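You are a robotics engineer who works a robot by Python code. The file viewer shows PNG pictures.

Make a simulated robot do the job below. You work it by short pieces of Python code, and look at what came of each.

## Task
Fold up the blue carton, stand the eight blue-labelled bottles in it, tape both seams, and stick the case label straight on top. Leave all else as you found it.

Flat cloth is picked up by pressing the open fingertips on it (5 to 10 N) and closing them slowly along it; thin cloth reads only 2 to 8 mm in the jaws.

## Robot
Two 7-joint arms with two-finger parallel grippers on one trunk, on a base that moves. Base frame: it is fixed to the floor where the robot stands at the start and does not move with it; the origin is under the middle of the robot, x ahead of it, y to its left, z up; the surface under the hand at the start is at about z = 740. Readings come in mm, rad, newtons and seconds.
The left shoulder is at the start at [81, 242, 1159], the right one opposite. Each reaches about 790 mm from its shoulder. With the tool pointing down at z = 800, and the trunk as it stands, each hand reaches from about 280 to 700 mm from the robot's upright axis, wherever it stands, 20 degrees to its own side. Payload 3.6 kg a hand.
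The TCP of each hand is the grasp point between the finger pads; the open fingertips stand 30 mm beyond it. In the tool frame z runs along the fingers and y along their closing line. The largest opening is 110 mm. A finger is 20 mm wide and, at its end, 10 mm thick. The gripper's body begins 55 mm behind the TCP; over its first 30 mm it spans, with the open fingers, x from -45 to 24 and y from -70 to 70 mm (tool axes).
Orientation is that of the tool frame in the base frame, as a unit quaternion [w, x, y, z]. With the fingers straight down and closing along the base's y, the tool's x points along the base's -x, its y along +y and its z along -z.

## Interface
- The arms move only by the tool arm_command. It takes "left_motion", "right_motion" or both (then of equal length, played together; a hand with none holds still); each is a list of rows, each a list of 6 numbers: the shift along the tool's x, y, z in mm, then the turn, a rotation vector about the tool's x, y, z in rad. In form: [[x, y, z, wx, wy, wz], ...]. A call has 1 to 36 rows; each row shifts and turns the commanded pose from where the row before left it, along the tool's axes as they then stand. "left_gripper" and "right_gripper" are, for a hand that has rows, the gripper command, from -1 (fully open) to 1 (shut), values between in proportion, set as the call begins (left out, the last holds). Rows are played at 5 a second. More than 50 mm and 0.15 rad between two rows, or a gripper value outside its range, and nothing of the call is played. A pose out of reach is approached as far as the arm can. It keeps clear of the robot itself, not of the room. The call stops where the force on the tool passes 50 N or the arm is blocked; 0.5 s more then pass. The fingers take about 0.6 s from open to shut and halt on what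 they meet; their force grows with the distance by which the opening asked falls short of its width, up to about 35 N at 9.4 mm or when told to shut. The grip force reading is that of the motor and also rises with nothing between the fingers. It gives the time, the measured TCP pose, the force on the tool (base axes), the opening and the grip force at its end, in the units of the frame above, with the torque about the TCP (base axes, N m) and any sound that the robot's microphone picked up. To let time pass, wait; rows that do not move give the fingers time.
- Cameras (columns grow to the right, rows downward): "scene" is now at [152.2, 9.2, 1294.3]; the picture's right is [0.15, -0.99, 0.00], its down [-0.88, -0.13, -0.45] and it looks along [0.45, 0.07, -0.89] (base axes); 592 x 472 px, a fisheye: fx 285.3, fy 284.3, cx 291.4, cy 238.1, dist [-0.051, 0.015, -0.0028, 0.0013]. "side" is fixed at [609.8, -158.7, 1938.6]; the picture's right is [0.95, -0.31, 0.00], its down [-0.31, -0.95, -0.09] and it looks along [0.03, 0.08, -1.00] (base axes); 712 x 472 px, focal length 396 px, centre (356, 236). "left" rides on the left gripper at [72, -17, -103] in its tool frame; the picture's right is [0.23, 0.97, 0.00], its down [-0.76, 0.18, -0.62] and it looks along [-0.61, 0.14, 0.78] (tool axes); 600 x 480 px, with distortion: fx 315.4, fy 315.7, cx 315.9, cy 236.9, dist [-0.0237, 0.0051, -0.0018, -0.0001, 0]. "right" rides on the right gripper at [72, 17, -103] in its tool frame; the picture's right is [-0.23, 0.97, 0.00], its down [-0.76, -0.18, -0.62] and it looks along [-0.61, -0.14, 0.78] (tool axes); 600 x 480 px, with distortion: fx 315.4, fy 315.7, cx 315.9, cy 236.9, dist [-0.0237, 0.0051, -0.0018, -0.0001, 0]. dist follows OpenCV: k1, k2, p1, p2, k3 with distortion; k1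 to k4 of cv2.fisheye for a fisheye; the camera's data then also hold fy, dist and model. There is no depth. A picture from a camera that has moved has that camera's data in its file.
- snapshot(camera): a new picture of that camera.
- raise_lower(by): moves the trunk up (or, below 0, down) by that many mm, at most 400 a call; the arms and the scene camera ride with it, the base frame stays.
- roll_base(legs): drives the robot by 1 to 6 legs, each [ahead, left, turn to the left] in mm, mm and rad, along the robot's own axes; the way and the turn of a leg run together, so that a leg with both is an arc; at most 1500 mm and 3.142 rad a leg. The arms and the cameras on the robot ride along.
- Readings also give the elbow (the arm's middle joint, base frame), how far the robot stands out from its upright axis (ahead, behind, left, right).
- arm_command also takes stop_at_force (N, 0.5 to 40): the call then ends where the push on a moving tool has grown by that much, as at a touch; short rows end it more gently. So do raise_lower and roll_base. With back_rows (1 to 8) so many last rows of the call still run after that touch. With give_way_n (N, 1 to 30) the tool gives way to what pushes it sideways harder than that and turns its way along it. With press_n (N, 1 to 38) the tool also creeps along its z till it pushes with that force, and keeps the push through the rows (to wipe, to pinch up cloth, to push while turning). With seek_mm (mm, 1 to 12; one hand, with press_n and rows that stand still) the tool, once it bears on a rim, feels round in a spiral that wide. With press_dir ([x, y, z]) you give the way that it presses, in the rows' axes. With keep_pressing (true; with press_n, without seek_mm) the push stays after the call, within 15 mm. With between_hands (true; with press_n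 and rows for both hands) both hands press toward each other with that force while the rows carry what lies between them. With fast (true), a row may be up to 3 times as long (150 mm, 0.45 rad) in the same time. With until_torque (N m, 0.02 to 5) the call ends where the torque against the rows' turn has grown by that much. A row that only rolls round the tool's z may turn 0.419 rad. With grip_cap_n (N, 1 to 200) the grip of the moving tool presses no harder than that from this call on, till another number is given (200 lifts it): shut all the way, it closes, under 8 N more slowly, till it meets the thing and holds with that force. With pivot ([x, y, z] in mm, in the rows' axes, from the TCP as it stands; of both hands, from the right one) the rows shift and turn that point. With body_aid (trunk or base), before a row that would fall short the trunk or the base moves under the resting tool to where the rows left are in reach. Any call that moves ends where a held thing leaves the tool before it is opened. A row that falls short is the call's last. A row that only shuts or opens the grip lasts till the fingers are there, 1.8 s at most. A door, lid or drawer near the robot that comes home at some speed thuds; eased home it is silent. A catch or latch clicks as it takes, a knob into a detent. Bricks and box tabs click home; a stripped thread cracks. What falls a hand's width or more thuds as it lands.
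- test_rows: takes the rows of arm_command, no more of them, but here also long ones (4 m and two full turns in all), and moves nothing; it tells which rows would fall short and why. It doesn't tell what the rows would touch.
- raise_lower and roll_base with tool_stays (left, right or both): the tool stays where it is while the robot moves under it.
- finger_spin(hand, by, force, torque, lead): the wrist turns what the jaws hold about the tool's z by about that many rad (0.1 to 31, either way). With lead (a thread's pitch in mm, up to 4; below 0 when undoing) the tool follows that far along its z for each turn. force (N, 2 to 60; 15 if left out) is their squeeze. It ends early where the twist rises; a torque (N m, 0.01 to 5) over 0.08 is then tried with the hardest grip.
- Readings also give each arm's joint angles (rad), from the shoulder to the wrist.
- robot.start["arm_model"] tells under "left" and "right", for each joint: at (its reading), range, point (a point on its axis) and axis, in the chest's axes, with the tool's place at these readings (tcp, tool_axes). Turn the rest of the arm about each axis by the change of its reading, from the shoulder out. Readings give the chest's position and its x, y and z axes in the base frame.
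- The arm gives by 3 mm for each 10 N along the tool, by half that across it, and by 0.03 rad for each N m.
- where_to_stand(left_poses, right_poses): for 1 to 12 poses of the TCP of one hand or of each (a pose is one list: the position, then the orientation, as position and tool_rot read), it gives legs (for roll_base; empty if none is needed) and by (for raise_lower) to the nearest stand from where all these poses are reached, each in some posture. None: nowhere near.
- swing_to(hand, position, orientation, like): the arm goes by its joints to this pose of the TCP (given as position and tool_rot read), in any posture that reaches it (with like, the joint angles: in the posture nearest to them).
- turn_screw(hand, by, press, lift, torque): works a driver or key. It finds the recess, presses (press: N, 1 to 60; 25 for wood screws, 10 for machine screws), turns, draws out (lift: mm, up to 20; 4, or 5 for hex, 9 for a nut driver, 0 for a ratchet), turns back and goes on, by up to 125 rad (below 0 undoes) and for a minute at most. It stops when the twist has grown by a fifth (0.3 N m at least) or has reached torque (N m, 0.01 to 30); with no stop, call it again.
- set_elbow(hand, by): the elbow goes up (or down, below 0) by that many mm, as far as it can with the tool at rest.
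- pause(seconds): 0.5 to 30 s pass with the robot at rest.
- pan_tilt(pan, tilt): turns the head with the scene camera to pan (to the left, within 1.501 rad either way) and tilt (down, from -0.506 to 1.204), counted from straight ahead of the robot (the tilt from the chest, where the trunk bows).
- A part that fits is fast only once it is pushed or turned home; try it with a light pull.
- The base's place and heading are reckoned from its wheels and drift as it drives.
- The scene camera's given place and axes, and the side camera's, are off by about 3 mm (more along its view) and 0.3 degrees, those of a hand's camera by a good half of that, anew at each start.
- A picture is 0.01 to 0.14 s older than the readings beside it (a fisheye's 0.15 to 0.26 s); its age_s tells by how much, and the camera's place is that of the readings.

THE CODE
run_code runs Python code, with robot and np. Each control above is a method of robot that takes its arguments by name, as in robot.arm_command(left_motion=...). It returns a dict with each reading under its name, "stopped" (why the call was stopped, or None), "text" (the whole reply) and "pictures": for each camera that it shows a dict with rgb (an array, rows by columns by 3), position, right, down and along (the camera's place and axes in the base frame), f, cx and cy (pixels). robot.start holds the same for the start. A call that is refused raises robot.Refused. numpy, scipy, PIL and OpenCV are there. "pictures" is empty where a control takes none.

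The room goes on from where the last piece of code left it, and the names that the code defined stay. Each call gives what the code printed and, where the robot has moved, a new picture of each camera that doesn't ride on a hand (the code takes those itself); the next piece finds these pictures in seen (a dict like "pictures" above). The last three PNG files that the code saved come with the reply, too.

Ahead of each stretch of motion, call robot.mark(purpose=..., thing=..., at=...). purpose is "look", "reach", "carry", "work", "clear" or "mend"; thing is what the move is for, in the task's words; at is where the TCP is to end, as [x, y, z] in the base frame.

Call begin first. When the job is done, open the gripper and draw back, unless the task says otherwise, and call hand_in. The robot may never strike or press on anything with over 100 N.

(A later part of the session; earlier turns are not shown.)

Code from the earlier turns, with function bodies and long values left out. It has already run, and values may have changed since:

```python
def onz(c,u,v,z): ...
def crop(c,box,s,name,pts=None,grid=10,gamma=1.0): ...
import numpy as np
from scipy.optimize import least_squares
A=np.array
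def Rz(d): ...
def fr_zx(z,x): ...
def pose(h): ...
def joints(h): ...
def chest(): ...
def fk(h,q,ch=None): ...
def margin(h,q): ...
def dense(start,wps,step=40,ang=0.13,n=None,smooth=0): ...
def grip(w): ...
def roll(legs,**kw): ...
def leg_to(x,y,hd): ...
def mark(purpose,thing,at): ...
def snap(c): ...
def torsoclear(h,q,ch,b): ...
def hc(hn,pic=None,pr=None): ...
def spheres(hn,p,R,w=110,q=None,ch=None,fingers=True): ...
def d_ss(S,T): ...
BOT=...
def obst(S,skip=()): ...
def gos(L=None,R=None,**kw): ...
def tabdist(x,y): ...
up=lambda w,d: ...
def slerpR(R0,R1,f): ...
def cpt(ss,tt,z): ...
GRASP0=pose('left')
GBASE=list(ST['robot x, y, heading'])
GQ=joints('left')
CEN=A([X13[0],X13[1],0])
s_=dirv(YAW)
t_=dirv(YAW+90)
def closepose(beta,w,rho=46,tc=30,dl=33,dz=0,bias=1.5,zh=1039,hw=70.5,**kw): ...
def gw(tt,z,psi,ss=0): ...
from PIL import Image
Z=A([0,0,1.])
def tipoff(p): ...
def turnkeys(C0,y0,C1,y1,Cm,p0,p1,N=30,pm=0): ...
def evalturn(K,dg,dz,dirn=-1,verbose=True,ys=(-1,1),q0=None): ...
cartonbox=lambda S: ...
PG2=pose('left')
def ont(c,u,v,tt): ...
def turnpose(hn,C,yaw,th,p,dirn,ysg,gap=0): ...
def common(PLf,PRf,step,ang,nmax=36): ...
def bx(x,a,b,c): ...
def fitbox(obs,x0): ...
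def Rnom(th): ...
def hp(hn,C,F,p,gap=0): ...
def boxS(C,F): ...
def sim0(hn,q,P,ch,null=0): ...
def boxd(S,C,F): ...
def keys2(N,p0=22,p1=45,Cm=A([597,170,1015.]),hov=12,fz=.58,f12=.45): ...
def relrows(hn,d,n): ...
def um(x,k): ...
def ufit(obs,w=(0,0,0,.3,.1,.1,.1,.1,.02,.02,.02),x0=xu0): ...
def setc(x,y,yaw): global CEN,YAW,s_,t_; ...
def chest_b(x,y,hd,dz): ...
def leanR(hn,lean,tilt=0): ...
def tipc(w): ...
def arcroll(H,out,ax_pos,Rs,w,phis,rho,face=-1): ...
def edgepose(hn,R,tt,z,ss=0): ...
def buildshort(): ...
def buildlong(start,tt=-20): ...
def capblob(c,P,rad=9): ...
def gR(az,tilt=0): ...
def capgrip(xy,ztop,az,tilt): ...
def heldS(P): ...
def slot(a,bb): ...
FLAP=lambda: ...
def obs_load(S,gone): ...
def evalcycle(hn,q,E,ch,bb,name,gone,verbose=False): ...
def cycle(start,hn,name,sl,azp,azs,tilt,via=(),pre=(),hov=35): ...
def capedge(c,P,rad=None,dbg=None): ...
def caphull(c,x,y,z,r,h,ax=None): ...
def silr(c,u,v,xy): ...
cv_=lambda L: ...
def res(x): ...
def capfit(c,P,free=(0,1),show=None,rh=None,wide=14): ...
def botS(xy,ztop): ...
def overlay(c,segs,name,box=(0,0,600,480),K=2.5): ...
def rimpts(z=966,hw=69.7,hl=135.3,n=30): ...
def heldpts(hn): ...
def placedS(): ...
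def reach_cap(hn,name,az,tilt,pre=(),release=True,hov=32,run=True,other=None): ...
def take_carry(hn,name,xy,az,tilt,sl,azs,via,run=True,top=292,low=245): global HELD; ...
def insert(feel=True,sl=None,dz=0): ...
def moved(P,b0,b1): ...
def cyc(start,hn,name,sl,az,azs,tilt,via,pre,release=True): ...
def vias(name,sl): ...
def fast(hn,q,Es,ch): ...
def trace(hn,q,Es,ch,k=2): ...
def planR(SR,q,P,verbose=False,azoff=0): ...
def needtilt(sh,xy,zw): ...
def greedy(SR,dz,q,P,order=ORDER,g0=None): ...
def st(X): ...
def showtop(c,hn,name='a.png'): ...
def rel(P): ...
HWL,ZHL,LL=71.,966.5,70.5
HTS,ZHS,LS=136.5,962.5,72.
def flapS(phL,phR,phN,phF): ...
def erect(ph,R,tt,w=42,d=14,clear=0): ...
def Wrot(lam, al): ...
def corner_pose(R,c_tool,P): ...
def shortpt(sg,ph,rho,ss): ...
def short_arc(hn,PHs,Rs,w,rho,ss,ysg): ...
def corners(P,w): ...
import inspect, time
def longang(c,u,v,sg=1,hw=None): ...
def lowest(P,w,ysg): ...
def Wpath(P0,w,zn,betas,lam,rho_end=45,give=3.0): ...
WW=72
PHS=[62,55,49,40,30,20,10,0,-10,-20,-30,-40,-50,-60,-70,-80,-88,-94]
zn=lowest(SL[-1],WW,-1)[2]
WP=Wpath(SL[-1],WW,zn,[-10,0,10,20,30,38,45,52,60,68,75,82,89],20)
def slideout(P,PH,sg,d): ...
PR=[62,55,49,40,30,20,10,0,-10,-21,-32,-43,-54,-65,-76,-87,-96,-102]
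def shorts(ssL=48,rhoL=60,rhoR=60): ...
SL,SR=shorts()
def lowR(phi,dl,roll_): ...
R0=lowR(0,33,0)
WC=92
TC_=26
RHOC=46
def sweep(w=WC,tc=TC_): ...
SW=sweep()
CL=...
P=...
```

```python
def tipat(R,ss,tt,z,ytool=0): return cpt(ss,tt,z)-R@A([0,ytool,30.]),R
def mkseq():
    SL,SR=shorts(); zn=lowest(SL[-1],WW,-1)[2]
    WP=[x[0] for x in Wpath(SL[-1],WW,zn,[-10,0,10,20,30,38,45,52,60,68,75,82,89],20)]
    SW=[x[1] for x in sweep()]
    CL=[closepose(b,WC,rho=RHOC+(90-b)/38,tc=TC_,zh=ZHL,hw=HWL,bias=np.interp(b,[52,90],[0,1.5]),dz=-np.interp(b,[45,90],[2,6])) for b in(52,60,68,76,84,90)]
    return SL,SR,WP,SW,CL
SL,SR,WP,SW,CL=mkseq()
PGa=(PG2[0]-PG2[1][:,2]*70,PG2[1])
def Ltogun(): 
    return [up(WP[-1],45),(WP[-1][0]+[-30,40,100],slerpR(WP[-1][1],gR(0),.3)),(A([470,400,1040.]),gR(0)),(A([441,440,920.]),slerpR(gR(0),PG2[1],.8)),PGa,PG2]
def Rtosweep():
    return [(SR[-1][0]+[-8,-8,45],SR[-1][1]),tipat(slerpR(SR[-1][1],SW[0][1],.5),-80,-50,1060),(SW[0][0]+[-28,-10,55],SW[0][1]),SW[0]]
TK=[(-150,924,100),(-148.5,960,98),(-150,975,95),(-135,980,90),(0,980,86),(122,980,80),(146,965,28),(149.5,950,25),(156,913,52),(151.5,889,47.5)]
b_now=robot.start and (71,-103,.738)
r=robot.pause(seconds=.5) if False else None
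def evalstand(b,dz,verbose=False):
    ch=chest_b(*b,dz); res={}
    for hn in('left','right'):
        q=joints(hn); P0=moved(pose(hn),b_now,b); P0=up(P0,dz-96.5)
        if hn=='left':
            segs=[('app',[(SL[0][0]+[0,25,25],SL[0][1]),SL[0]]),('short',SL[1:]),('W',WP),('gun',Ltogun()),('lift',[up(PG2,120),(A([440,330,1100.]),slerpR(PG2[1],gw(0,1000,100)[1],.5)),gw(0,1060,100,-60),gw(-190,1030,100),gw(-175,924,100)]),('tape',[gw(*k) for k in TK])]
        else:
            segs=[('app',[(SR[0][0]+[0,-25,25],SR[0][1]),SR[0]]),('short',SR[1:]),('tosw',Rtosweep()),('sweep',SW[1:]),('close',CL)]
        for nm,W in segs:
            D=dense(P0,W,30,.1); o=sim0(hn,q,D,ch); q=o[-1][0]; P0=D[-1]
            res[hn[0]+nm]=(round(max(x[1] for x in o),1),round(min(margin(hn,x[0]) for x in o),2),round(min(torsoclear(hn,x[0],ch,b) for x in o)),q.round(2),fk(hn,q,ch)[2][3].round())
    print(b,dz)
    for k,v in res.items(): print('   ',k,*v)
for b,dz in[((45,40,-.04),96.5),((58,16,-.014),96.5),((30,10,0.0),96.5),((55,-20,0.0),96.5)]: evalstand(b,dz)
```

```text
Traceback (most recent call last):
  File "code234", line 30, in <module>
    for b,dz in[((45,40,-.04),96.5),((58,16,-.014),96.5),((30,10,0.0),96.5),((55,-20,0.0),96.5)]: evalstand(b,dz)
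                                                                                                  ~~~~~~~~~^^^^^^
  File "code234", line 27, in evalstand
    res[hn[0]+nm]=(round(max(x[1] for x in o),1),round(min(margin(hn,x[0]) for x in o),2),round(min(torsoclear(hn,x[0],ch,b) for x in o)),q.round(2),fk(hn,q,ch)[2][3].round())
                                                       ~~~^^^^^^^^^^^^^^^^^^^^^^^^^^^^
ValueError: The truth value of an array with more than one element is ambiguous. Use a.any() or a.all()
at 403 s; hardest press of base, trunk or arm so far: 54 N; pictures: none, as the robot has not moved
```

```python
def Llift(): return [up(PG2,120),(A([440,330,1100.]),slerpR(PG2[1],gw(0,1000,100)[1],.5)),gw(0,1060,100,-60),gw(-190,1030,100),gw(-175,924,100)]
def evalstand(b,dz):
    ch=chest_b(*b,dz); res={}
    for hn in('left','right'):
        q=joints(hn); P0=moved(pose(hn),b_now,b); P0=up(P0,dz-96.5)
        if hn=='left':
            segs=[('app',[(SL[0][0]+[0,25,25],SL[0][1]),SL[0]]),('short',SL[1:]),('W',WP),('gun',Ltogun()),('lift',Llift()),('tape',[gw(*k) for k in TK])]
        else:
            segs=[('app',[(SR[0][0]+[0,-25,25],SR[0][1]),SR[0]]),('short',SR[1:]),('tosw',Rtosweep()),('sweep',SW[1:]),('close',CL)]
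        for nm,W in segs:
            D=dense(P0,W,30,.1); o=sim0(hn,q,D,ch); q=o[-1][0]; P0=D[-1]
            res[hn[0]+nm]=(round(max(x[1] for x in o),1),round(min(np.min(margin(hn,x[0])) for x in o),2),round(min(torsoclear(hn,x[0],ch,b) for x in o)),q.round(2),fk(hn,q,ch)[2][3].round())
    print(b,dz)
    for k,v in res.items(): print('   ',k,*v)
for b,dz in[((45,40,-.04),96.5),((58,16,-.014),96.5),((30,10,0.0),96.5),((55,-20,0.0),96.5)]: evalstand(b,dz)
```

```text
(45, 40, -0.04) 96.5
    lapp 57.3 0.21 220 [ 1.21  0.36  0.62  0.45  1.13 -2.18 -1.34] [ 379.  394. 1154.]
    lshort 29.4 0.29 112 [ 0.82 -0.11  0.35  1.41  0.79 -1.9  -1.29] [ 333.  247. 1044.]
    lW 0.0 0.11 70 [ 0.98 -0.28  0.64  1.35  0.87 -2.75 -0.78] [ 355.  201. 1084.]
    lgun 53.4 0.02 86 [ 0.97 -0.18  1.69  1.34  0.02 -2.21  1.07] [ 343.  243. 1056.]
    llift 128.4 0.02 36 [ 1.12 -0.27 -1.03  1.31  0.51 -2.03  1.59] [ 362.  163. 1119.]
    ltape 0.0 0.19 94 [ 0.38  0.51  0.33  1.71  1.45 -1.36  0.62] [ 215.  435. 1008.]
    rapp 0.0 0.77 209 [ 0.98  0.46 -0.85  1.38  1.94 -1.42 -0.68] [ 319. -330. 1089.]
    rshort 0.0 0.59 166 [ 1.06  0.19 -1.    1.26  1.69 -1.34 -0.51] [ 351. -249. 1095.]
    rtosw 0.0 0.4 69 [ 0.93 -0.   -1.25  1.63  0.55 -1.24  0.69] [ 326. -185. 1055.]
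    rsweep 0.0 0.36 93 [ 1.04 -0.04 -1.12  1.3   0.79 -0.97  0.56] [ 349. -174. 1088.]
    rclose 0.0 0.22 74 [ 0.9  -0.18 -1.07  1.22  0.34 -1.1   0.99] [ 318. -131. 1058.]
(58, 16, -0.014) 96.5
    lapp 56.1 0.09 224 [ 1.36  0.46  0.53  0.12  1.04 -1.97 -1.54] [ 383.  405. 1199.]
    lshort 1190.4 0.02 -50 [ 1.84  0.75 -2.2   1.44 -1.57  0.43 -2.98] [ 359.  449. 1283.]
    lW 238.7 0.02 236 [ 2.23  0.45 -2.55  1.47 -2.84 -0.82 -1.53] [ 371.  374. 1392.]
    lgun 354.7 0.02 157 [ 1.52  0.9  -2.55  1.31 -2.84 -0.72  0.9 ] [ 318.  488. 1205.]
    llift 287.7 0.02 -16 [ 2.95 -0.38 -2.55  1.63 -2.84 -0.11  0.69] [ 214.  124. 1523.]
    ltape 186.5 0.02 -16 [ 0.33  1.14 -0.23  1.68 -1.74  0.61 -2.91] [ 177.  536. 1130.]
    rapp 0.0 0.73 212 [ 0.96  0.48 -0.88  1.48  1.89 -1.36 -0.61] [ 335. -355. 1085.]
    rshort 0.0 0.6 167 [ 1.05  0.2  -1.03  1.33  1.64 -1.3  -0.42] [ 369. -267. 1091.]
    rtosw 0.0 0.37 60 [ 0.94 -0.04 -1.29  1.62  0.52 -1.28  0.78] [ 346. -190. 1058.]
    rsweep 0.0 0.34 85 [ 1.05 -0.06 -1.15  1.32  0.73 -0.99  0.66] [ 367. -184. 1088.]
    rclose 0.0 0.2 69 [ 0.9  -0.2  -1.1   1.22  0.31 -1.13  1.08] [ 334. -141. 1060.]
(30, 10, 0.0) 96.5
    lapp 92.0 0.02 220 [ 1.38  0.47  0.47  0.05  1.   -1.88 -1.59] [ 350.  406. 1208.]
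    lshort 1202.8 0.02 191 [ 2.95  2.55  2.55  0.05  1.86 -1.34 -2.98] [ 29. 413. 994.]
    lW 958.5 0.02 194 [ 2.95  2.55  2.55  0.05  1.83 -1.29 -2.98] [ 29. 413. 994.]
    lgun 928.1 0.02 192 [ 2.95  2.55  2.55  0.05  1.92 -2.84  0.13] [ 29. 413. 994.]
    llift 1030.2 0.02 190 [ 2.95  2.55  2.34  0.05  2.84 -2.84 -2.98] [ 25. 410. 993.]
    ltape 980.0 0.02 191 [ 2.95  2.55  2.55  0.05  2.84 -2.84 -1.44] [ 29. 413. 994.]
    rapp 0.0 0.79 205 [ 1.    0.42 -0.86  1.34  1.9  -1.39 -0.67] [ 324. -340. 1091.]
    rshort 0.0 0.54 160 [ 1.09  0.14 -1.    1.17  1.67 -1.31 -0.52] [ 353. -252. 1101.]
    rtosw 0.0 0.35 77 [ 0.97 -0.05 -1.25  1.52  0.54 -1.2   0.71] [ 326. -187. 1067.]
    rsweep 0.0 0.3 99 [ 1.09 -0.1  -1.13  1.17  0.78 -0.91  0.56] [ 347. -175. 1101.]
    rclose 0.0 0.16 68 [ 0.96 -0.24 -1.08  1.07  0.31 -1.03  1.02] [ 317. -133. 1076.]
(55, -20, 0.0) 96.5
    lapp 89.5 0.22 227 [ 1.19  0.43  0.6   0.45  1.16 -2.23 -1.37] [ 364.  366. 1152.]
    lshort 56.0 0.36 129 [ 0.85 -0.04  0.4   1.36  0.88 -1.94 -1.36] [ 341.  220. 1049.]
    lW 0.0 0.03 93 [ 1.   -0.19  0.66  1.3   0.99 -2.83 -0.78] [ 365.  182. 1085.]
    lgun 3.0 0.02 106 [ 1.05 -0.02  1.81  1.16 -0.2  -2.11  0.94] [ 358.  245. 1072.]
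    llift 109.0 0.02 42 [ 0.96 -0.2  -0.91  1.54  0.42 -2.07  1.43] [ 349.  137. 1078.]
    ltape 0.0 0.23 86 [ 0.53  0.39  0.53  1.55  1.51 -1.64  0.49] [ 250.  355. 1013.]
    rapp 0.0 0.73 203 [ 0.97  0.42 -0.91  1.46  1.82 -1.32 -0.57] [ 345. -369. 1085.]
    rshort 0.0 0.52 154 [ 1.08  0.12 -1.05  1.25  1.6  -1.27 -0.41] [ 375. -274. 1096.]
    rtosw 0.0 0.27 58 [ 0.98 -0.13 -1.31  1.49  0.5  -1.24  0.81] [ 349. -193. 1070.]
    rsweep 0.0 0.25 82 [ 1.09 -0.15 -1.18  1.18  0.71 -0.95  0.67] [ 368. -187. 1101.]
    rclose 0.0 0.1 52 [ 0.96 -0.3  -1.13  1.05  0.28 -1.08  1.12] [ 335. -144. 1079.]
at 403 s; hardest press of base, trunk or arm so far: 54 N; pictures: none, as the robot has not moved
```

```python
def shorts(ssL=48,rhoL=60,rhoR=60):
    RL=[leanR('left',np.interp(p,[-94,-20,49],[20,30,34]),np.interp(p,[-70,49],[37,31])) for p in PHS]
    RR=[leanR('right',np.interp(p,[-94,49],[42,48]),8) for p in PHS]
    return slideout(short_arc('left',PHS,RL,WW,rhoL,ssL,-1),PHS,1,10),slideout(short_arc('right',PR,RR,0,rhoR,-36,0),PR,-1,8)
SL,SR,WP,SW,CL=mkseq()
for b,dz in[((45,40,-.04),96.5),((60,55,-.04),96.5),((70,70,-.08),96.5),((50,70,-.1),96.5)]:
    print(tabdist(*b[:2])); evalstand(b,dz)
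```

```text
(np.float64(290.8272354625683), np.float64(950.8272354625683))
(45, 40, -0.04) 96.5
    lapp 0.1 0.2 229 [ 1.18  0.77 -0.86  0.88  2.12 -1.37 -1.48] [ 335.  471. 1162.]
    lshort 0.0 0.77 246 [ 1.16  0.76 -1.09  1.41  1.45 -1.05 -0.81] [ 335.  466. 1152.]
    lW 0.0 0.76 244 [ 1.28  0.75 -1.22  1.35  2.   -1.58 -0.58] [ 346.  463. 1174.]
    lgun 0.0 0.37 243 [ 1.    1.09 -1.74  1.34  2.48 -0.85  1.54] [ 248.  537. 1149.]
    llift 0.0 0.11 141 [ 1.68 -0.16 -1.72  1.31  1.2  -1.83  2.08] [ 407.  190. 1259.]
    ltape 0.1 0.02 150 [ 1.08  1.38 -1.27  1.71  1.77 -0.18  0.56] [ 196.  577. 1217.]
    rapp 0.0 0.77 209 [ 0.98  0.46 -0.85  1.38  1.94 -1.42 -0.68] [ 319. -330. 1089.]
    rshort 0.0 0.59 166 [ 1.06  0.19 -1.    1.26  1.69 -1.34 -0.51] [ 351. -249. 1095.]
    rtosw 0.0 0.4 69 [ 0.93 -0.   -1.25  1.63  0.55 -1.24  0.69] [ 326. -185. 1055.]
    rsweep 0.0 0.36 93 [ 1.04 -0.04 -1.12  1.3   0.79 -0.97  0.56] [ 349. -174. 1088.]
    rclose 0.0 0.22 74 [ 0.9  -0.18 -1.07  1.22  0.34 -1.1   0.99] [ 318. -131. 1058.]
(np.float64(278.90364642042385), np.float64(938.9036464204239))
(60, 55, -0.04) 96.5
    lapp 0.0 0.19 228 [ 1.13  0.83 -0.89  1.05  2.1  -1.3  -1.4 ] [ 335.  501. 1158.]
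    lshort 0.0 0.8 248 [ 1.15  0.77 -1.11  1.5   1.4  -1.07 -0.71] [ 346.  485. 1150.]
    lW 0.0 0.69 245 [ 1.27  0.77 -1.23  1.44  1.97 -1.56 -0.51] [ 358.  482. 1173.]
    lgun 0.0 0.43 236 [ 1.    1.11 -1.76  1.43  2.41 -0.77  1.58] [ 258.  556. 1152.]
    llift 0.0 0.05 132 [ 1.68 -0.2  -1.73  1.3   1.23 -1.87  2.12] [ 417.  192. 1259.]
    ltape 0.1 0.02 140 [ 1.07  1.41 -1.29  1.8   1.33 -0.16  0.99] [ 202.  595. 1221.]
    rapp 0.0 0.74 218 [ 0.95  0.52 -0.84  1.47  1.96 -1.41 -0.67] [ 321. -334. 1087.]
    rshort 0.0 0.66 177 [ 1.03  0.26 -1.    1.37  1.69 -1.34 -0.46] [ 358. -255. 1089.]
    rtosw 0.0 0.45 59 [ 0.9   0.05 -1.25  1.73  0.55 -1.28  0.72] [ 335. -186. 1048.]
    rsweep 0.0 0.42 88 [ 1.01  0.02 -1.12  1.43  0.78 -1.02  0.6 ] [ 359. -178. 1078.]
    rclose 0.0 0.28 80 [ 0.85 -0.12 -1.07  1.35  0.35 -1.16  1.01] [ 326. -134. 1045.]
(np.float64(271.89149363192286), np.float64(931.8914936319229))
(70, 70, -0.08) 96.5
    lapp 0.0 0.19 228 [ 1.08  0.95 -0.92  1.21  2.1  -1.2  -1.34] [ 337.  532. 1162.]
    lshort 0.0 0.81 253 [ 1.14  0.84 -1.14  1.6   1.35 -1.06 -0.6 ] [ 361.  505. 1155.]
    lW 0.0 0.6 238 [ 1.26  0.84 -1.24  1.55  1.95 -1.52 -0.44] [ 372.  502. 1176.]
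    lgun 0.0 0.39 226 [ 1.    1.17 -1.82  1.53  2.38 -0.67  1.58] [ 276.  573. 1160.]
    llift 13.6 0.02 129 [ 1.66 -0.2  -1.7   1.32  1.25 -1.96  2.17] [ 433.  195. 1254.]
    ltape 0.1 0.02 136 [ 0.68  1.48 -0.92  1.9   0.92 -0.17  1.4 ] [ 209.  611. 1223.]
    rapp 0.0 0.74 216 [ 0.94  0.51 -0.84  1.47  1.98 -1.44 -0.68] [ 317. -326. 1086.]
    rshort 0.0 0.66 175 [ 1.02  0.26 -1.    1.39  1.7  -1.36 -0.47] [ 354. -250. 1086.]
    rtosw 0.0 0.46 51 [ 0.88  0.06 -1.25  1.77  0.56 -1.29  0.7 ] [ 331. -183. 1043.]
    rsweep 0.0 0.42 81 [ 0.99  0.02 -1.12  1.47  0.8  -1.04  0.58] [ 355. -175. 1073.]
    rclose 0.0 0.29 75 [ 0.82 -0.12 -1.07  1.4   0.36 -1.17  0.98] [ 322. -131. 1039.]
(np.float64(291.53723864649663), np.float64(951.5372386464967))
(50, 70, -0.1) 96.5
    lapp 0.0 0.2 228 [ 1.1   0.91 -0.91  1.11  2.11 -1.24 -1.38] [ 336.  517. 1161.]
    lshort 0.0 0.8 252 [ 1.15  0.83 -1.13  1.52  1.38 -1.04 -0.66] [ 353.  495. 1156.]
    lW 0.0 0.67 246 [ 1.27  0.82 -1.23  1.47  1.97 -1.53 -0.48] [ 364.  492. 1176.]
    lgun 0.0 0.43 234 [ 1.    1.15 -1.79  1.47  2.42 -0.71  1.57] [ 269.  566. 1158.]
    llift 0.0 0.03 138 [ 1.66 -0.18 -1.71  1.27  1.21 -1.89  2.11] [ 418.  193. 1254.]
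    ltape 0.2 0.02 149 [ 0.86  1.46 -1.09  1.84  1.03 -0.16  1.3 ] [ 207.  606. 1224.]
    rapp 0.0 0.79 205 [ 0.99  0.42 -0.84  1.33  1.99 -1.48 -0.74] [ 307. -308. 1091.]
    rshort 0.0 0.58 164 [ 1.06  0.18 -0.99  1.24  1.73 -1.38 -0.56] [ 338. -233. 1094.]
    rtosw 0.0 0.42 65 [ 0.9   0.02 -1.23  1.68  0.58 -1.23  0.62] [ 310. -178. 1048.]
    rsweep 0.0 0.37 89 [ 1.02 -0.03 -1.1   1.34  0.84 -0.98  0.48] [ 337. -164. 1082.]
    rclose 0.0 0.24 74 [ 0.86 -0.17 -1.05  1.28  0.37 -1.09  0.92] [ 306. -122. 1050.]
at 403 s; hardest press of base, trunk or arm so far: 54 N; pictures: none, as the robot has not moved
```

```python
b1=(50,45,-.04); ch=chest_b(*b1,96.5)
def run(hn,q,P0,W,show=0,step=30):
    D=dense(P0,W,step,.1); o=sim0(hn,q,D,ch)
    if show:
        for i in list(range(0,len(D),show))+[len(D)-1]: print('  ',i,D[i][0].round(),o[i][0].round(2),round(o[i][1],1),fk(hn,o[i][0],ch)[2][3].round())
    return o[-1][0],D,o
q=joints('left'); P0=moved(pose('left'),b_now,b1)
q,D,o=run('left',q,P0,[(SL[0][0]+[0,25,25],SL[0][1])]+SL+WP+Ltogun()); print(q)
q,D,o=run('left',q,D[-1],Llift(),3); qs=q
q,D,o=run('left',q,D[-1],[gw(*k) for k in TK],3)
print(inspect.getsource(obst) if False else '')
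SKIP=tuple(BOT)+('gun',)
for hn,w,Pp in(('right',0,[moved(pose('right'),b_now,b1),(SR[0][0]+[0,-25,25],SR[0][1]),SR[0],SR[5],SR[-1]]),('left',WW,[SL[0],SL[-1],WP[5],WP[-1]])):
    for P in Pp:
        S=spheres(hn,*P,w=w); D_=obst(S,SKIP); print(hn,P[0].round(),{k:round(float(v)) for k,v in D_.items() if v<80})
```

```text
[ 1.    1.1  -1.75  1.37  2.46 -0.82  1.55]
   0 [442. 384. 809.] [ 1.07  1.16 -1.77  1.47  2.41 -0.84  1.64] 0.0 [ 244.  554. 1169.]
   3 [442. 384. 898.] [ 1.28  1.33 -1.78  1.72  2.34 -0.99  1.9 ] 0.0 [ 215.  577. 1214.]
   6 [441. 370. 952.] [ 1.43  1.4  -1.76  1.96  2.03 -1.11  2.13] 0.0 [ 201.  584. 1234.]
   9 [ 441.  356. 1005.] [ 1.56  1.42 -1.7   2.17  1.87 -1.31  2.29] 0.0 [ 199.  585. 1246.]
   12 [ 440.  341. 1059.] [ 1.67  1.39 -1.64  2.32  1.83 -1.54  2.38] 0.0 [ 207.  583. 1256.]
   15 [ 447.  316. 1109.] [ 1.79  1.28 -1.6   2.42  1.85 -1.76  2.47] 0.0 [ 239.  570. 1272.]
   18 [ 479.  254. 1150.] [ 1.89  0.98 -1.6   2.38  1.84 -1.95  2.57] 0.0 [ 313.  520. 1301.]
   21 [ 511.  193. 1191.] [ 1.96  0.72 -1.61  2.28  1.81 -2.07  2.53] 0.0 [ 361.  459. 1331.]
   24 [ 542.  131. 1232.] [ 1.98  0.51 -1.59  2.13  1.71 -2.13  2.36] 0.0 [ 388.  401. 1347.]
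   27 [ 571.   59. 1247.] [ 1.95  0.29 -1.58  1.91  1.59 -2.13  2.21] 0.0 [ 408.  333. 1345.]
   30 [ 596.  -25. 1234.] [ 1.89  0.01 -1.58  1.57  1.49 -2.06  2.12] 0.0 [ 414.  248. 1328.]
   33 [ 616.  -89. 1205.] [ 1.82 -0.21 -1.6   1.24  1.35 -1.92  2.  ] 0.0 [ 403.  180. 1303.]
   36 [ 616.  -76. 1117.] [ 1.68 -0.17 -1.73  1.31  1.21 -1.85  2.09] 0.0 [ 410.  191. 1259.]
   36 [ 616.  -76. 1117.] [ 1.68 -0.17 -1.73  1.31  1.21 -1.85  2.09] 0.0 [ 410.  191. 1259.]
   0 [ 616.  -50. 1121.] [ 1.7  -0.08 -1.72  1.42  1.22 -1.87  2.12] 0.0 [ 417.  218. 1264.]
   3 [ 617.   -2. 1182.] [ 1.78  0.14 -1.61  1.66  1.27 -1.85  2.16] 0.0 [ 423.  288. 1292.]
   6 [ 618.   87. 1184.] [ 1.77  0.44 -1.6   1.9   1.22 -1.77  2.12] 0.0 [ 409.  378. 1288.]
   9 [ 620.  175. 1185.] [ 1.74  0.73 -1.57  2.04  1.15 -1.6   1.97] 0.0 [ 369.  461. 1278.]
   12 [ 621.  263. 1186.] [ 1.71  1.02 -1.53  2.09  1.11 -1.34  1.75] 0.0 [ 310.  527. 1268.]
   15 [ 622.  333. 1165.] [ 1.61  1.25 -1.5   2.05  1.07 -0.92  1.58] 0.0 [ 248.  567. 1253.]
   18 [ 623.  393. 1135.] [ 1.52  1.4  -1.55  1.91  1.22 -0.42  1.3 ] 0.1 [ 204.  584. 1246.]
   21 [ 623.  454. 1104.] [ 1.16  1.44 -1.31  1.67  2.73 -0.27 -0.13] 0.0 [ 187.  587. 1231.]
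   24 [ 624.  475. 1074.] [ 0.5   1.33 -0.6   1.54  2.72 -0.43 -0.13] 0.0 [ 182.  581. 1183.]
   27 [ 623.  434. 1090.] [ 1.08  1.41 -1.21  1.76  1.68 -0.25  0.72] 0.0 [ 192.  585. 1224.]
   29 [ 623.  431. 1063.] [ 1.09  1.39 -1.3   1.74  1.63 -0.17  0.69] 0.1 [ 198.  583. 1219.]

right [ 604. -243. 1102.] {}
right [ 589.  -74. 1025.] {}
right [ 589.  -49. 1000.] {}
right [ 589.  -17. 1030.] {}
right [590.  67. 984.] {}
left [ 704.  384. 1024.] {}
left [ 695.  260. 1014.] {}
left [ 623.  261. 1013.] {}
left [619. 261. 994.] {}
at 403 s; hardest press of base, trunk or arm so far: 54 N; pictures: none, as the robot has not moved
```

```python
mark('reach','blue carton top flaps',[604,-243,1102])
r=roll([leg_to(*b1)])
print(r['robot x, y, heading'],r['chest position'],r['stopped']); print(pose('left')[0],pose('right')[0],joints('left'),joints('right'))
cs=snap('scene'); cl=hc('left'); cr=hc('right')
def flapedges(phL=49,phR=49,phN=45,phF=12,n=20):
    P=[]; L=np.linspace(-1,1,n); r_=np.linspace(0,1,8)
    for sg,ph in((1,phL),(-1,phR)):
        if ph is None: continue
        d=t_*sg*np.sin(np.radians(ph))+Z*np.cos(np.radians(ph)); H=CEN+t_*sg*HTS+Z*ZHS
        P+=[H+d*LS+s_*66*a for a in L[::2]]+[H+d*LS*x+s_*66*a for x in r_ for a in(-1,1)]
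    for sg,ph in((-1,phN),(1,phF)):
        if ph is None: continue
        d=s_*sg*np.sin(np.radians(ph))+Z*np.cos(np.radians(ph)); H=CEN+s_*sg*HWL+Z*ZHL
        P+=[H+d*LL+t_*133*a for a in L]+[H+d*LL*x+t_*133*a for x in r_ for a in(-1,1)]
    return P
def walledges(z0=741,z1=965): return [cpt(a*72.6,b_*138.5,z) for a in(-1,1) for b_ in(-1,1) for z in np.linspace(z0,z1,16)]
overlay(cs,[(flapedges(),(255,0,255)),(walledges(),(255,255,0))],'a.png',box=(150,60,450,300),K=4)
overlay(cl,[(flapedges(),(255,0,255)),(walledges(),(255,255,0))],'b.png',K=2)
overlay(cr,[(flapedges(),(255,0,255)),(walledges(),(255,255,0))],'c.png',K=2)
```

```text
t 404.9 stopped: None hardest press of base, trunk or arm so far: 54 N stops so far: 2, the hardest at 52 N
  left [392.9, 443.2, 1092.5] F [-0.2, 0.1, 0.0] T [-0.03, 0.01, 0.03] open 41.9 0.0 q [ 1.07  1.76 -0.96  2.35  1.97 -1.55  1.09]
  right [608.1, -234.1, 1102.2] F [0.5, 0.5, -0.2] T [0.01, -0.01, 0.03] open 42.2 0.0 q [ 1.55  0.7  -1.3   1.48  2.01 -2.1   1.94]
  base [50.4, 39.9, -0.018]
[50.4, 39.9, -0.018] [83.6, 41.4, 1257.2] None
[ 392.9  443.2 1092.5] [ 608.1 -234.1 1102.2] [ 1.07  1.76 -0.96  2.35  1.97 -1.55  1.09] [ 1.55  0.7  -1.3   1.48  2.01 -2.1   1.94]
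at 405 s; hardest press of base, trunk or arm so far: 54 N; pictures: scene, side, a.png, b.png, c.png
```

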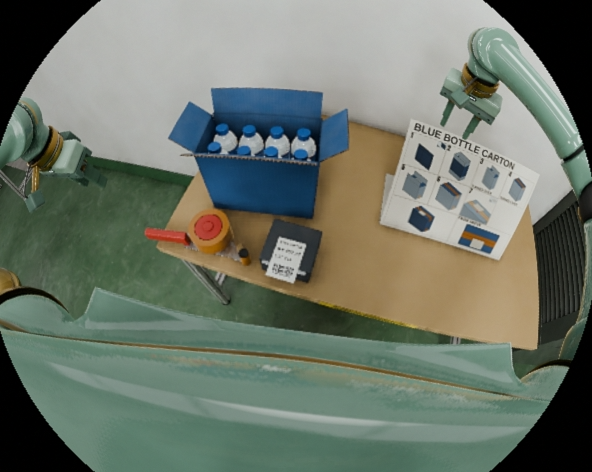

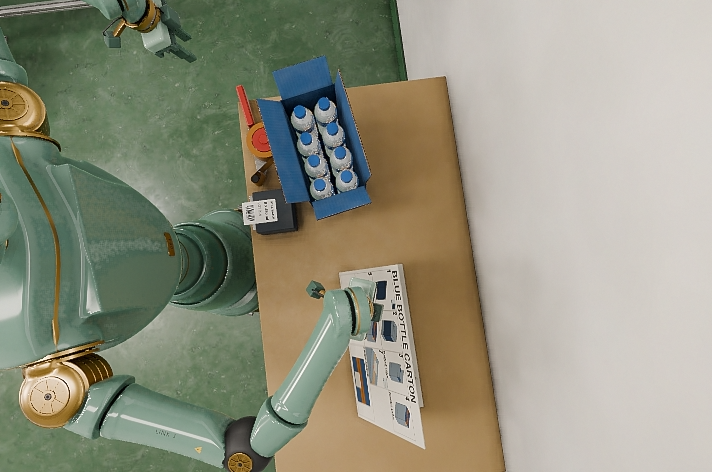

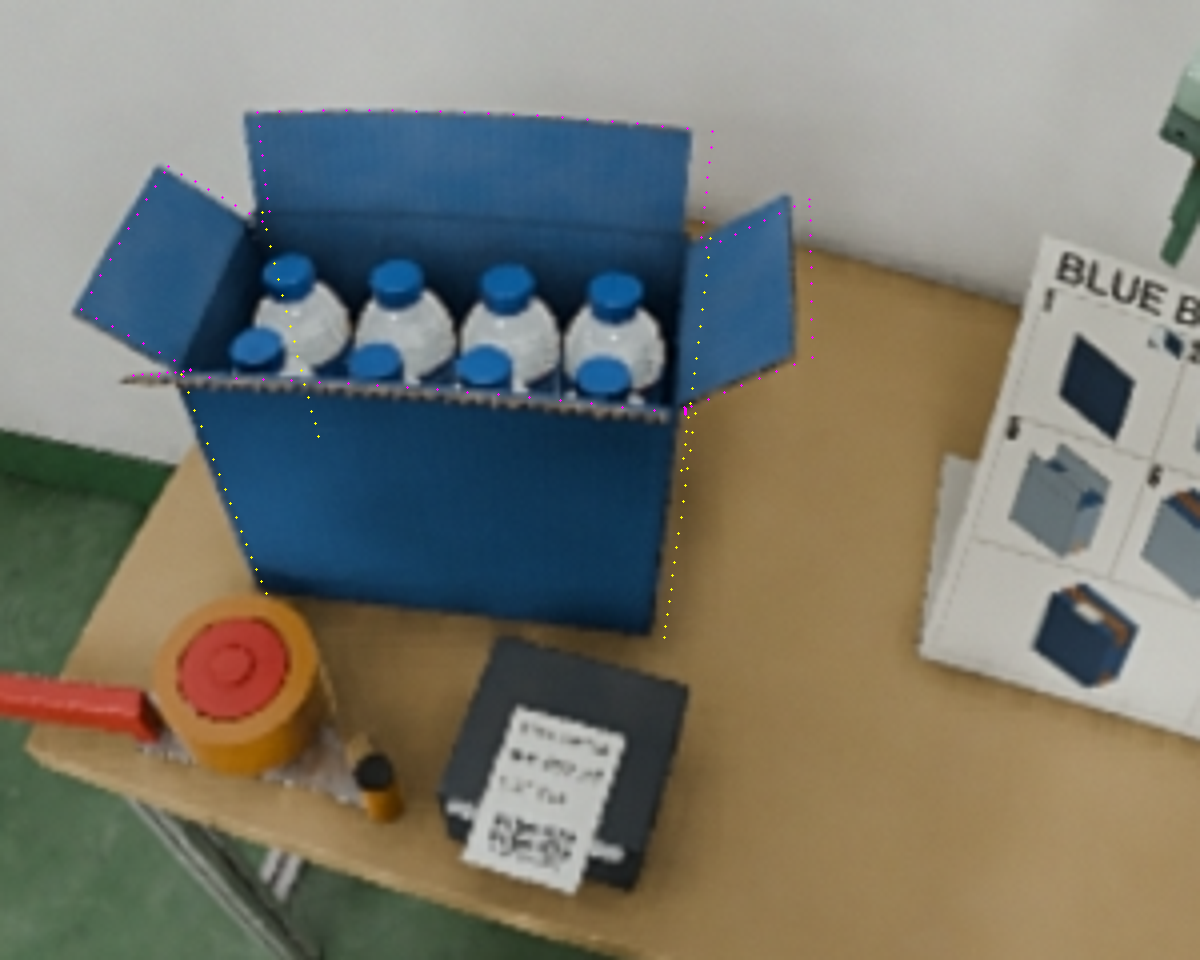

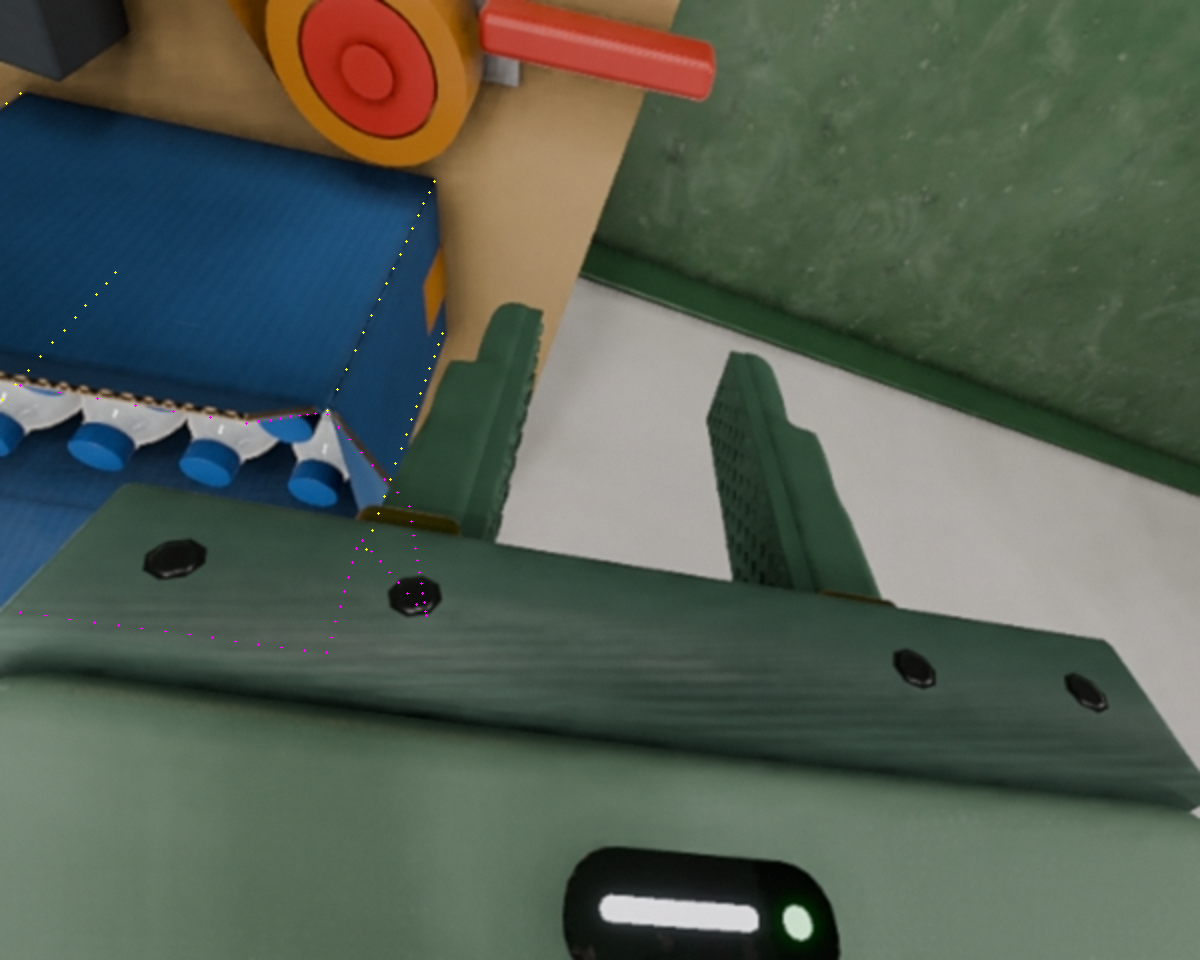

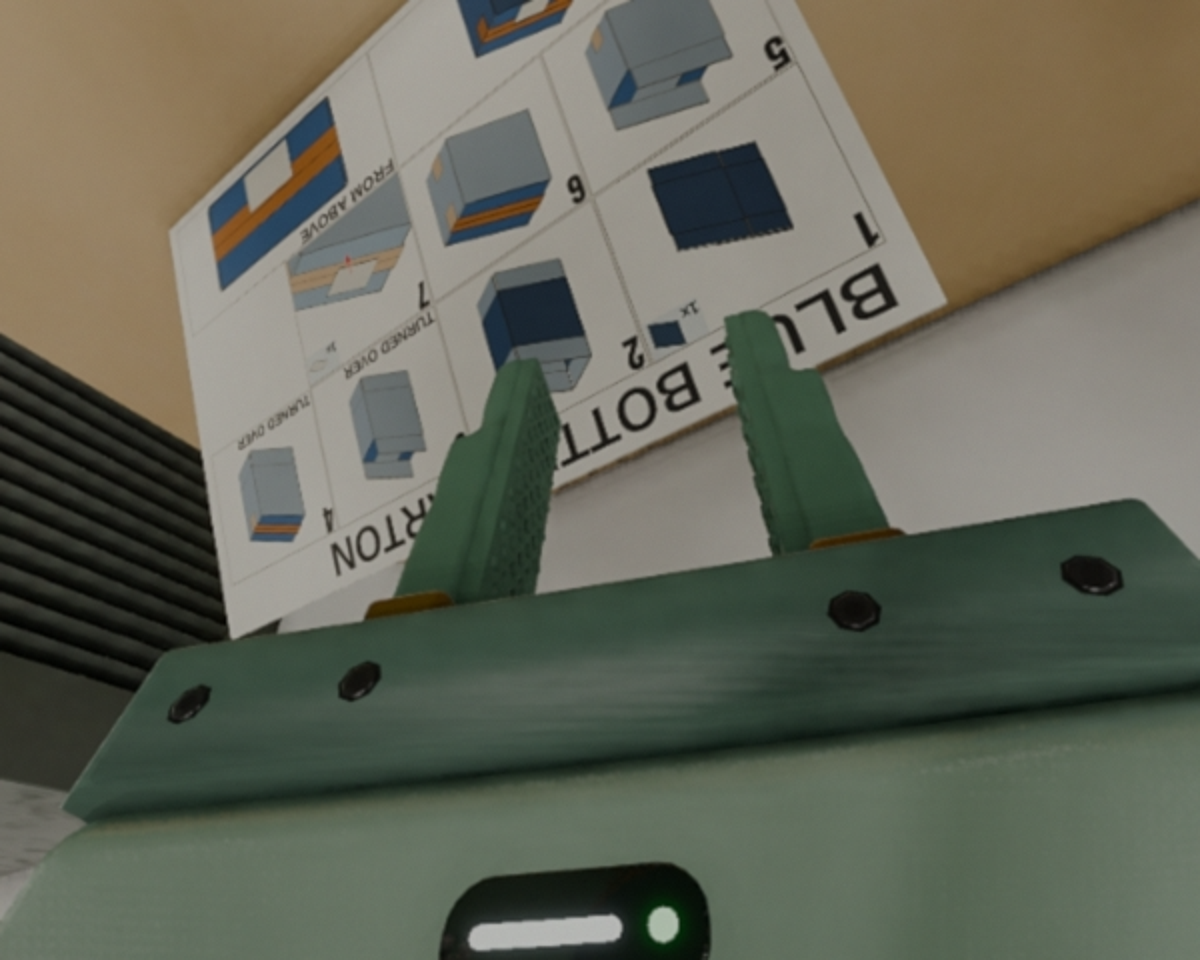

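```python
crCard=cr; cl_a=cl; cs_a=cs; cd_a=snap('side')
for nm,(u,v),z in(('bLn',(438,180),741),('bRn',(22,95),741),('bLf',(447,330),741),('tLn',(330,410),966)):
    print(nm,st(onz(cl,u/2-.25,v/2-.25,z)))
for nm,(u,v),z in(('bLn',(258,592),741),('bRn',(651,633),741)):
    print('scene',nm,st(onz(cs,150+u/4-.4,60+v/4-.4,z)))
im=Image.fromarray(cr['rgb']).crop((70,0,330,280)).resize((1300,1400),Image.LANCZOS).rotate(180); im.save('a.png')
# homography from the card's cell corners
src=np.float32([[946,304],[231,639],[170,230]])/2
crop(cl,(0,20,260,280),5,'b.png',pts=A([cpt(a*72.6,b_*138.5,z) for a in(-1,1) for b_ in(-1,1) for z in(741,966)]))
```

```text
bLn [-74.1 141.4]
bRn [ -71.7 -137.7]
bLf [ 68.  143.5]
tLn [-74.5 140.8]
scene bLn [-72.5 144.7]
scene bRn [ -70.3 -129.8]
at 405 s; hardest press of base, trunk or arm so far: 54 N; pictures: a.png, b.png
```

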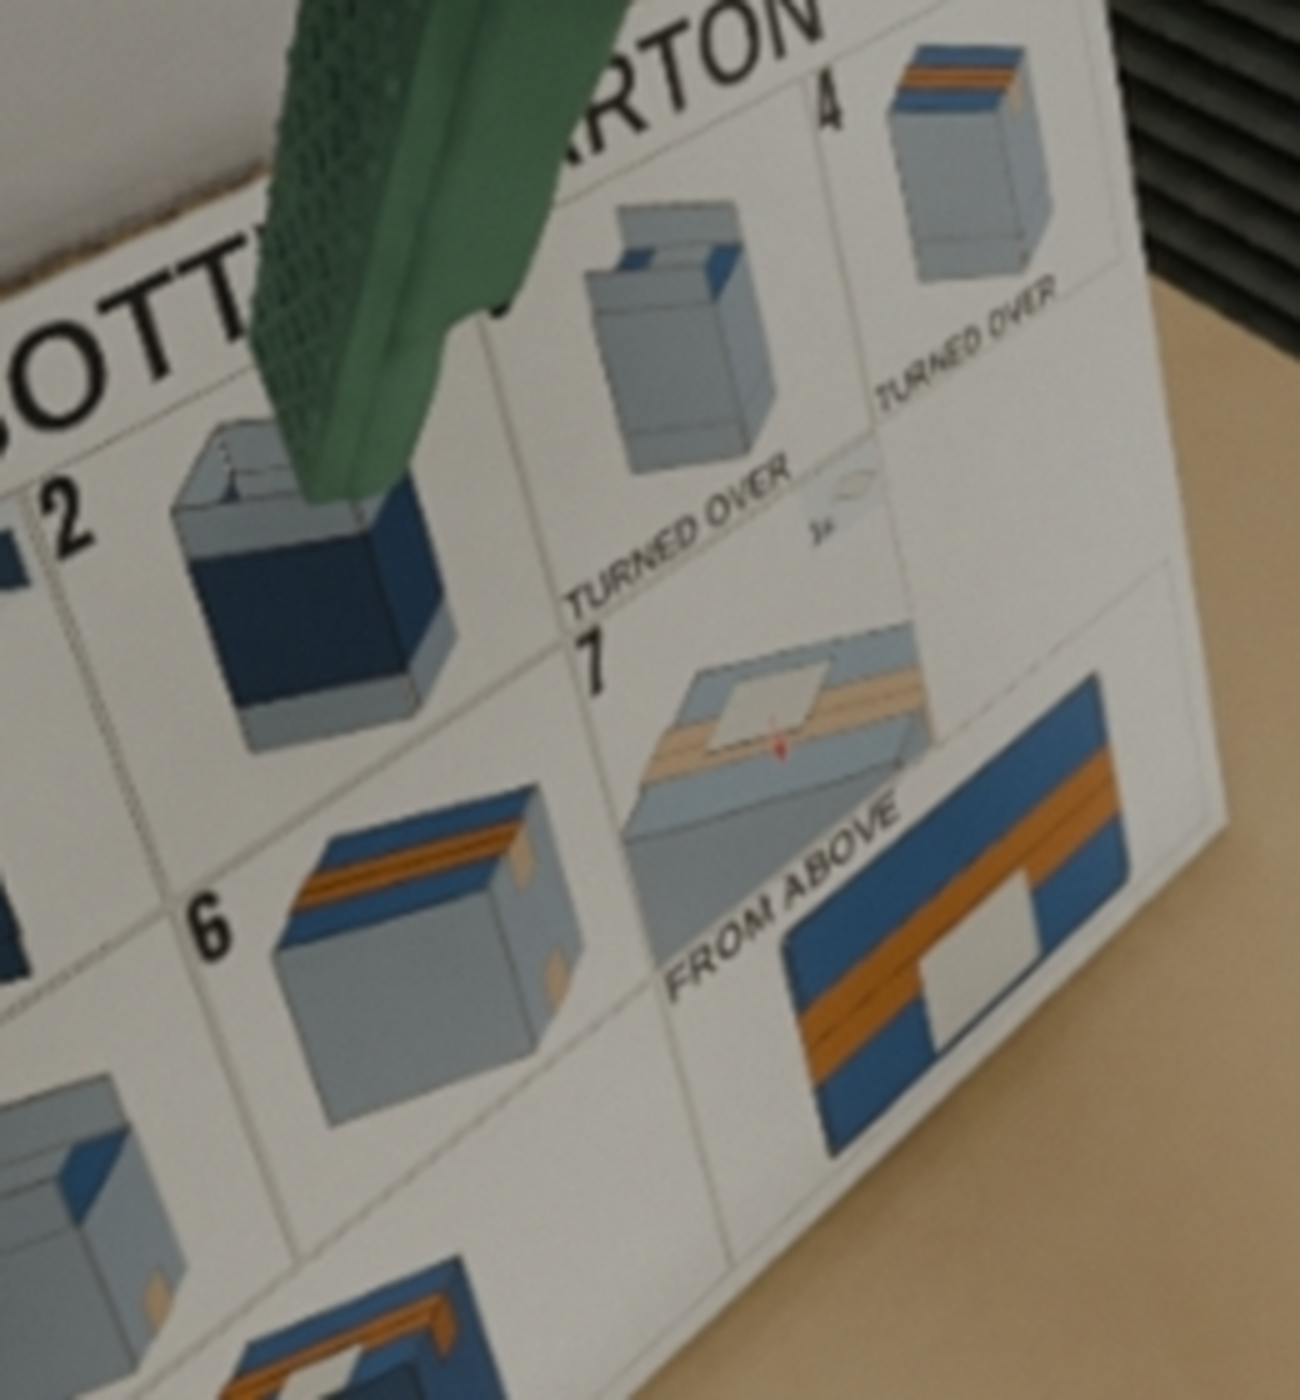

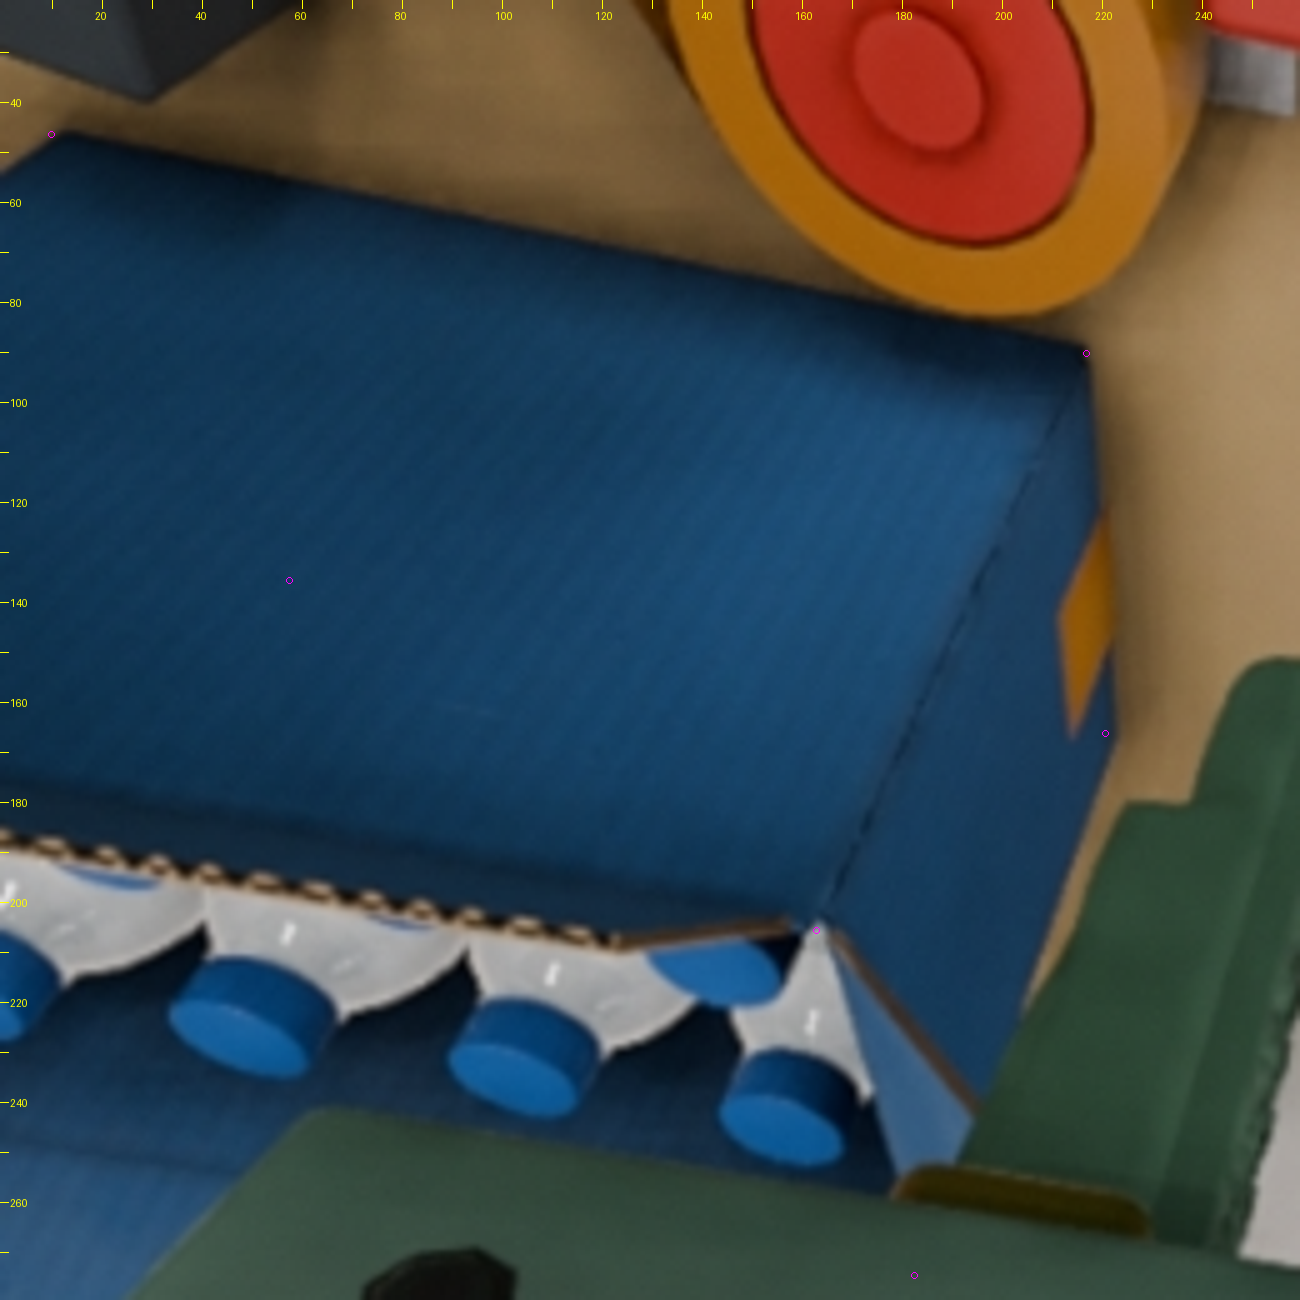

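```python
c_=CEN+t_*2-s_*.7; setc(c_[0],c_[1],-0.5)
SL,SR,WP,SW,CL=mkseq(); ch=chest()
pL=(SL[0][0]-SL[0][1][:,2]*18+t_*4,SL[0][1]); pR=(SR[0][0]-SR[0][1][:,2]*18-t_*2,SR[0][1])
Lw=[(A([600,440,1075.]),slerpR(pose('left')[1],pL[1],.7)),pL]; Rw=[(A([596,-130,1065.]),slerpR(pose('right')[1],pR[1],.7)),pR]
FS=flapS(49,49,45,12)
for hn,W,w in(('left',Lw,WW),('right',Rw,20)):
    D=dense(pose(hn),W,15,.1,smooth=30); o=sim0(hn,joints(hn),D,ch)
    print(hn,min(d_ss(spheres(hn,*P,w=w),FS) for P in D),min(min(obst(spheres(hn,*P,w=w,q=x[0],ch=ch),SKIP).values()) for P,x in zip(D,o)),max(x[1] for x in o),o[-1][0])
```

```text
left 14.698941677069282 250.22139072780396 0.020224137293535806 [ 1.18  0.82 -0.87  0.96  2.15 -1.38 -1.44]
right 15.711616449438548 93.78020370010503 0.0023908677826285844 [ 0.96  0.53 -0.82  1.46  1.98 -1.45 -0.65]
at 405 s; hardest press of base, trunk or arm so far: 54 N; pictures: none, as the robot has not moved
```

```python
mark('reach','blue carton short top flaps',list(pL[0]))
r=gos(L=Lw,R=Rw,smooth=30,lg=grip(WW),rg=grip(0))
cl=hc('left'); cr=hc('right')
segs=lambda **k:[(flapedges(**k),(255,0,255)),(walledges(),(255,255,0))]
overlay(cl,segs(),'b.png',K=2); overlay(cr,segs(),'c.png',K=2)
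```

```text
test 17 rows: every row is in reach
t 409.4 stopped: None left joints allow a turn about the tool's z of: [1.571, -4.712] right joints allow a turn about the tool's z of: [4.363, -2.443] hardest press of base, trunk or arm so far: 54 N stops so far: 2, the hardest at 52 N
  left [693.6, 399.3, 1037.0] F [0.5, 0.4, 0.1] T [0.01, -0.01, 0.0] open 72.3 0.0 q [ 1.16  0.81 -0.85  0.96  2.13 -1.39 -1.43]
  right [589.3, -61.7, 1012.2] F [-0.5, -0.6, 0.5] T [0.02, 0.01, 0.02] open 0.3 24.9 q [ 0.97  0.53 -0.83  1.45  1.99 -1.43 -0.66]
   err left [-0.66 -1.09 -0.  ] 0.007
   err right [ 1.99  0.57 -0.19] 0.004
at 409 s; hardest press of base, trunk or arm so far: 54 N; pictures: scene, side, b.png, c.png
```

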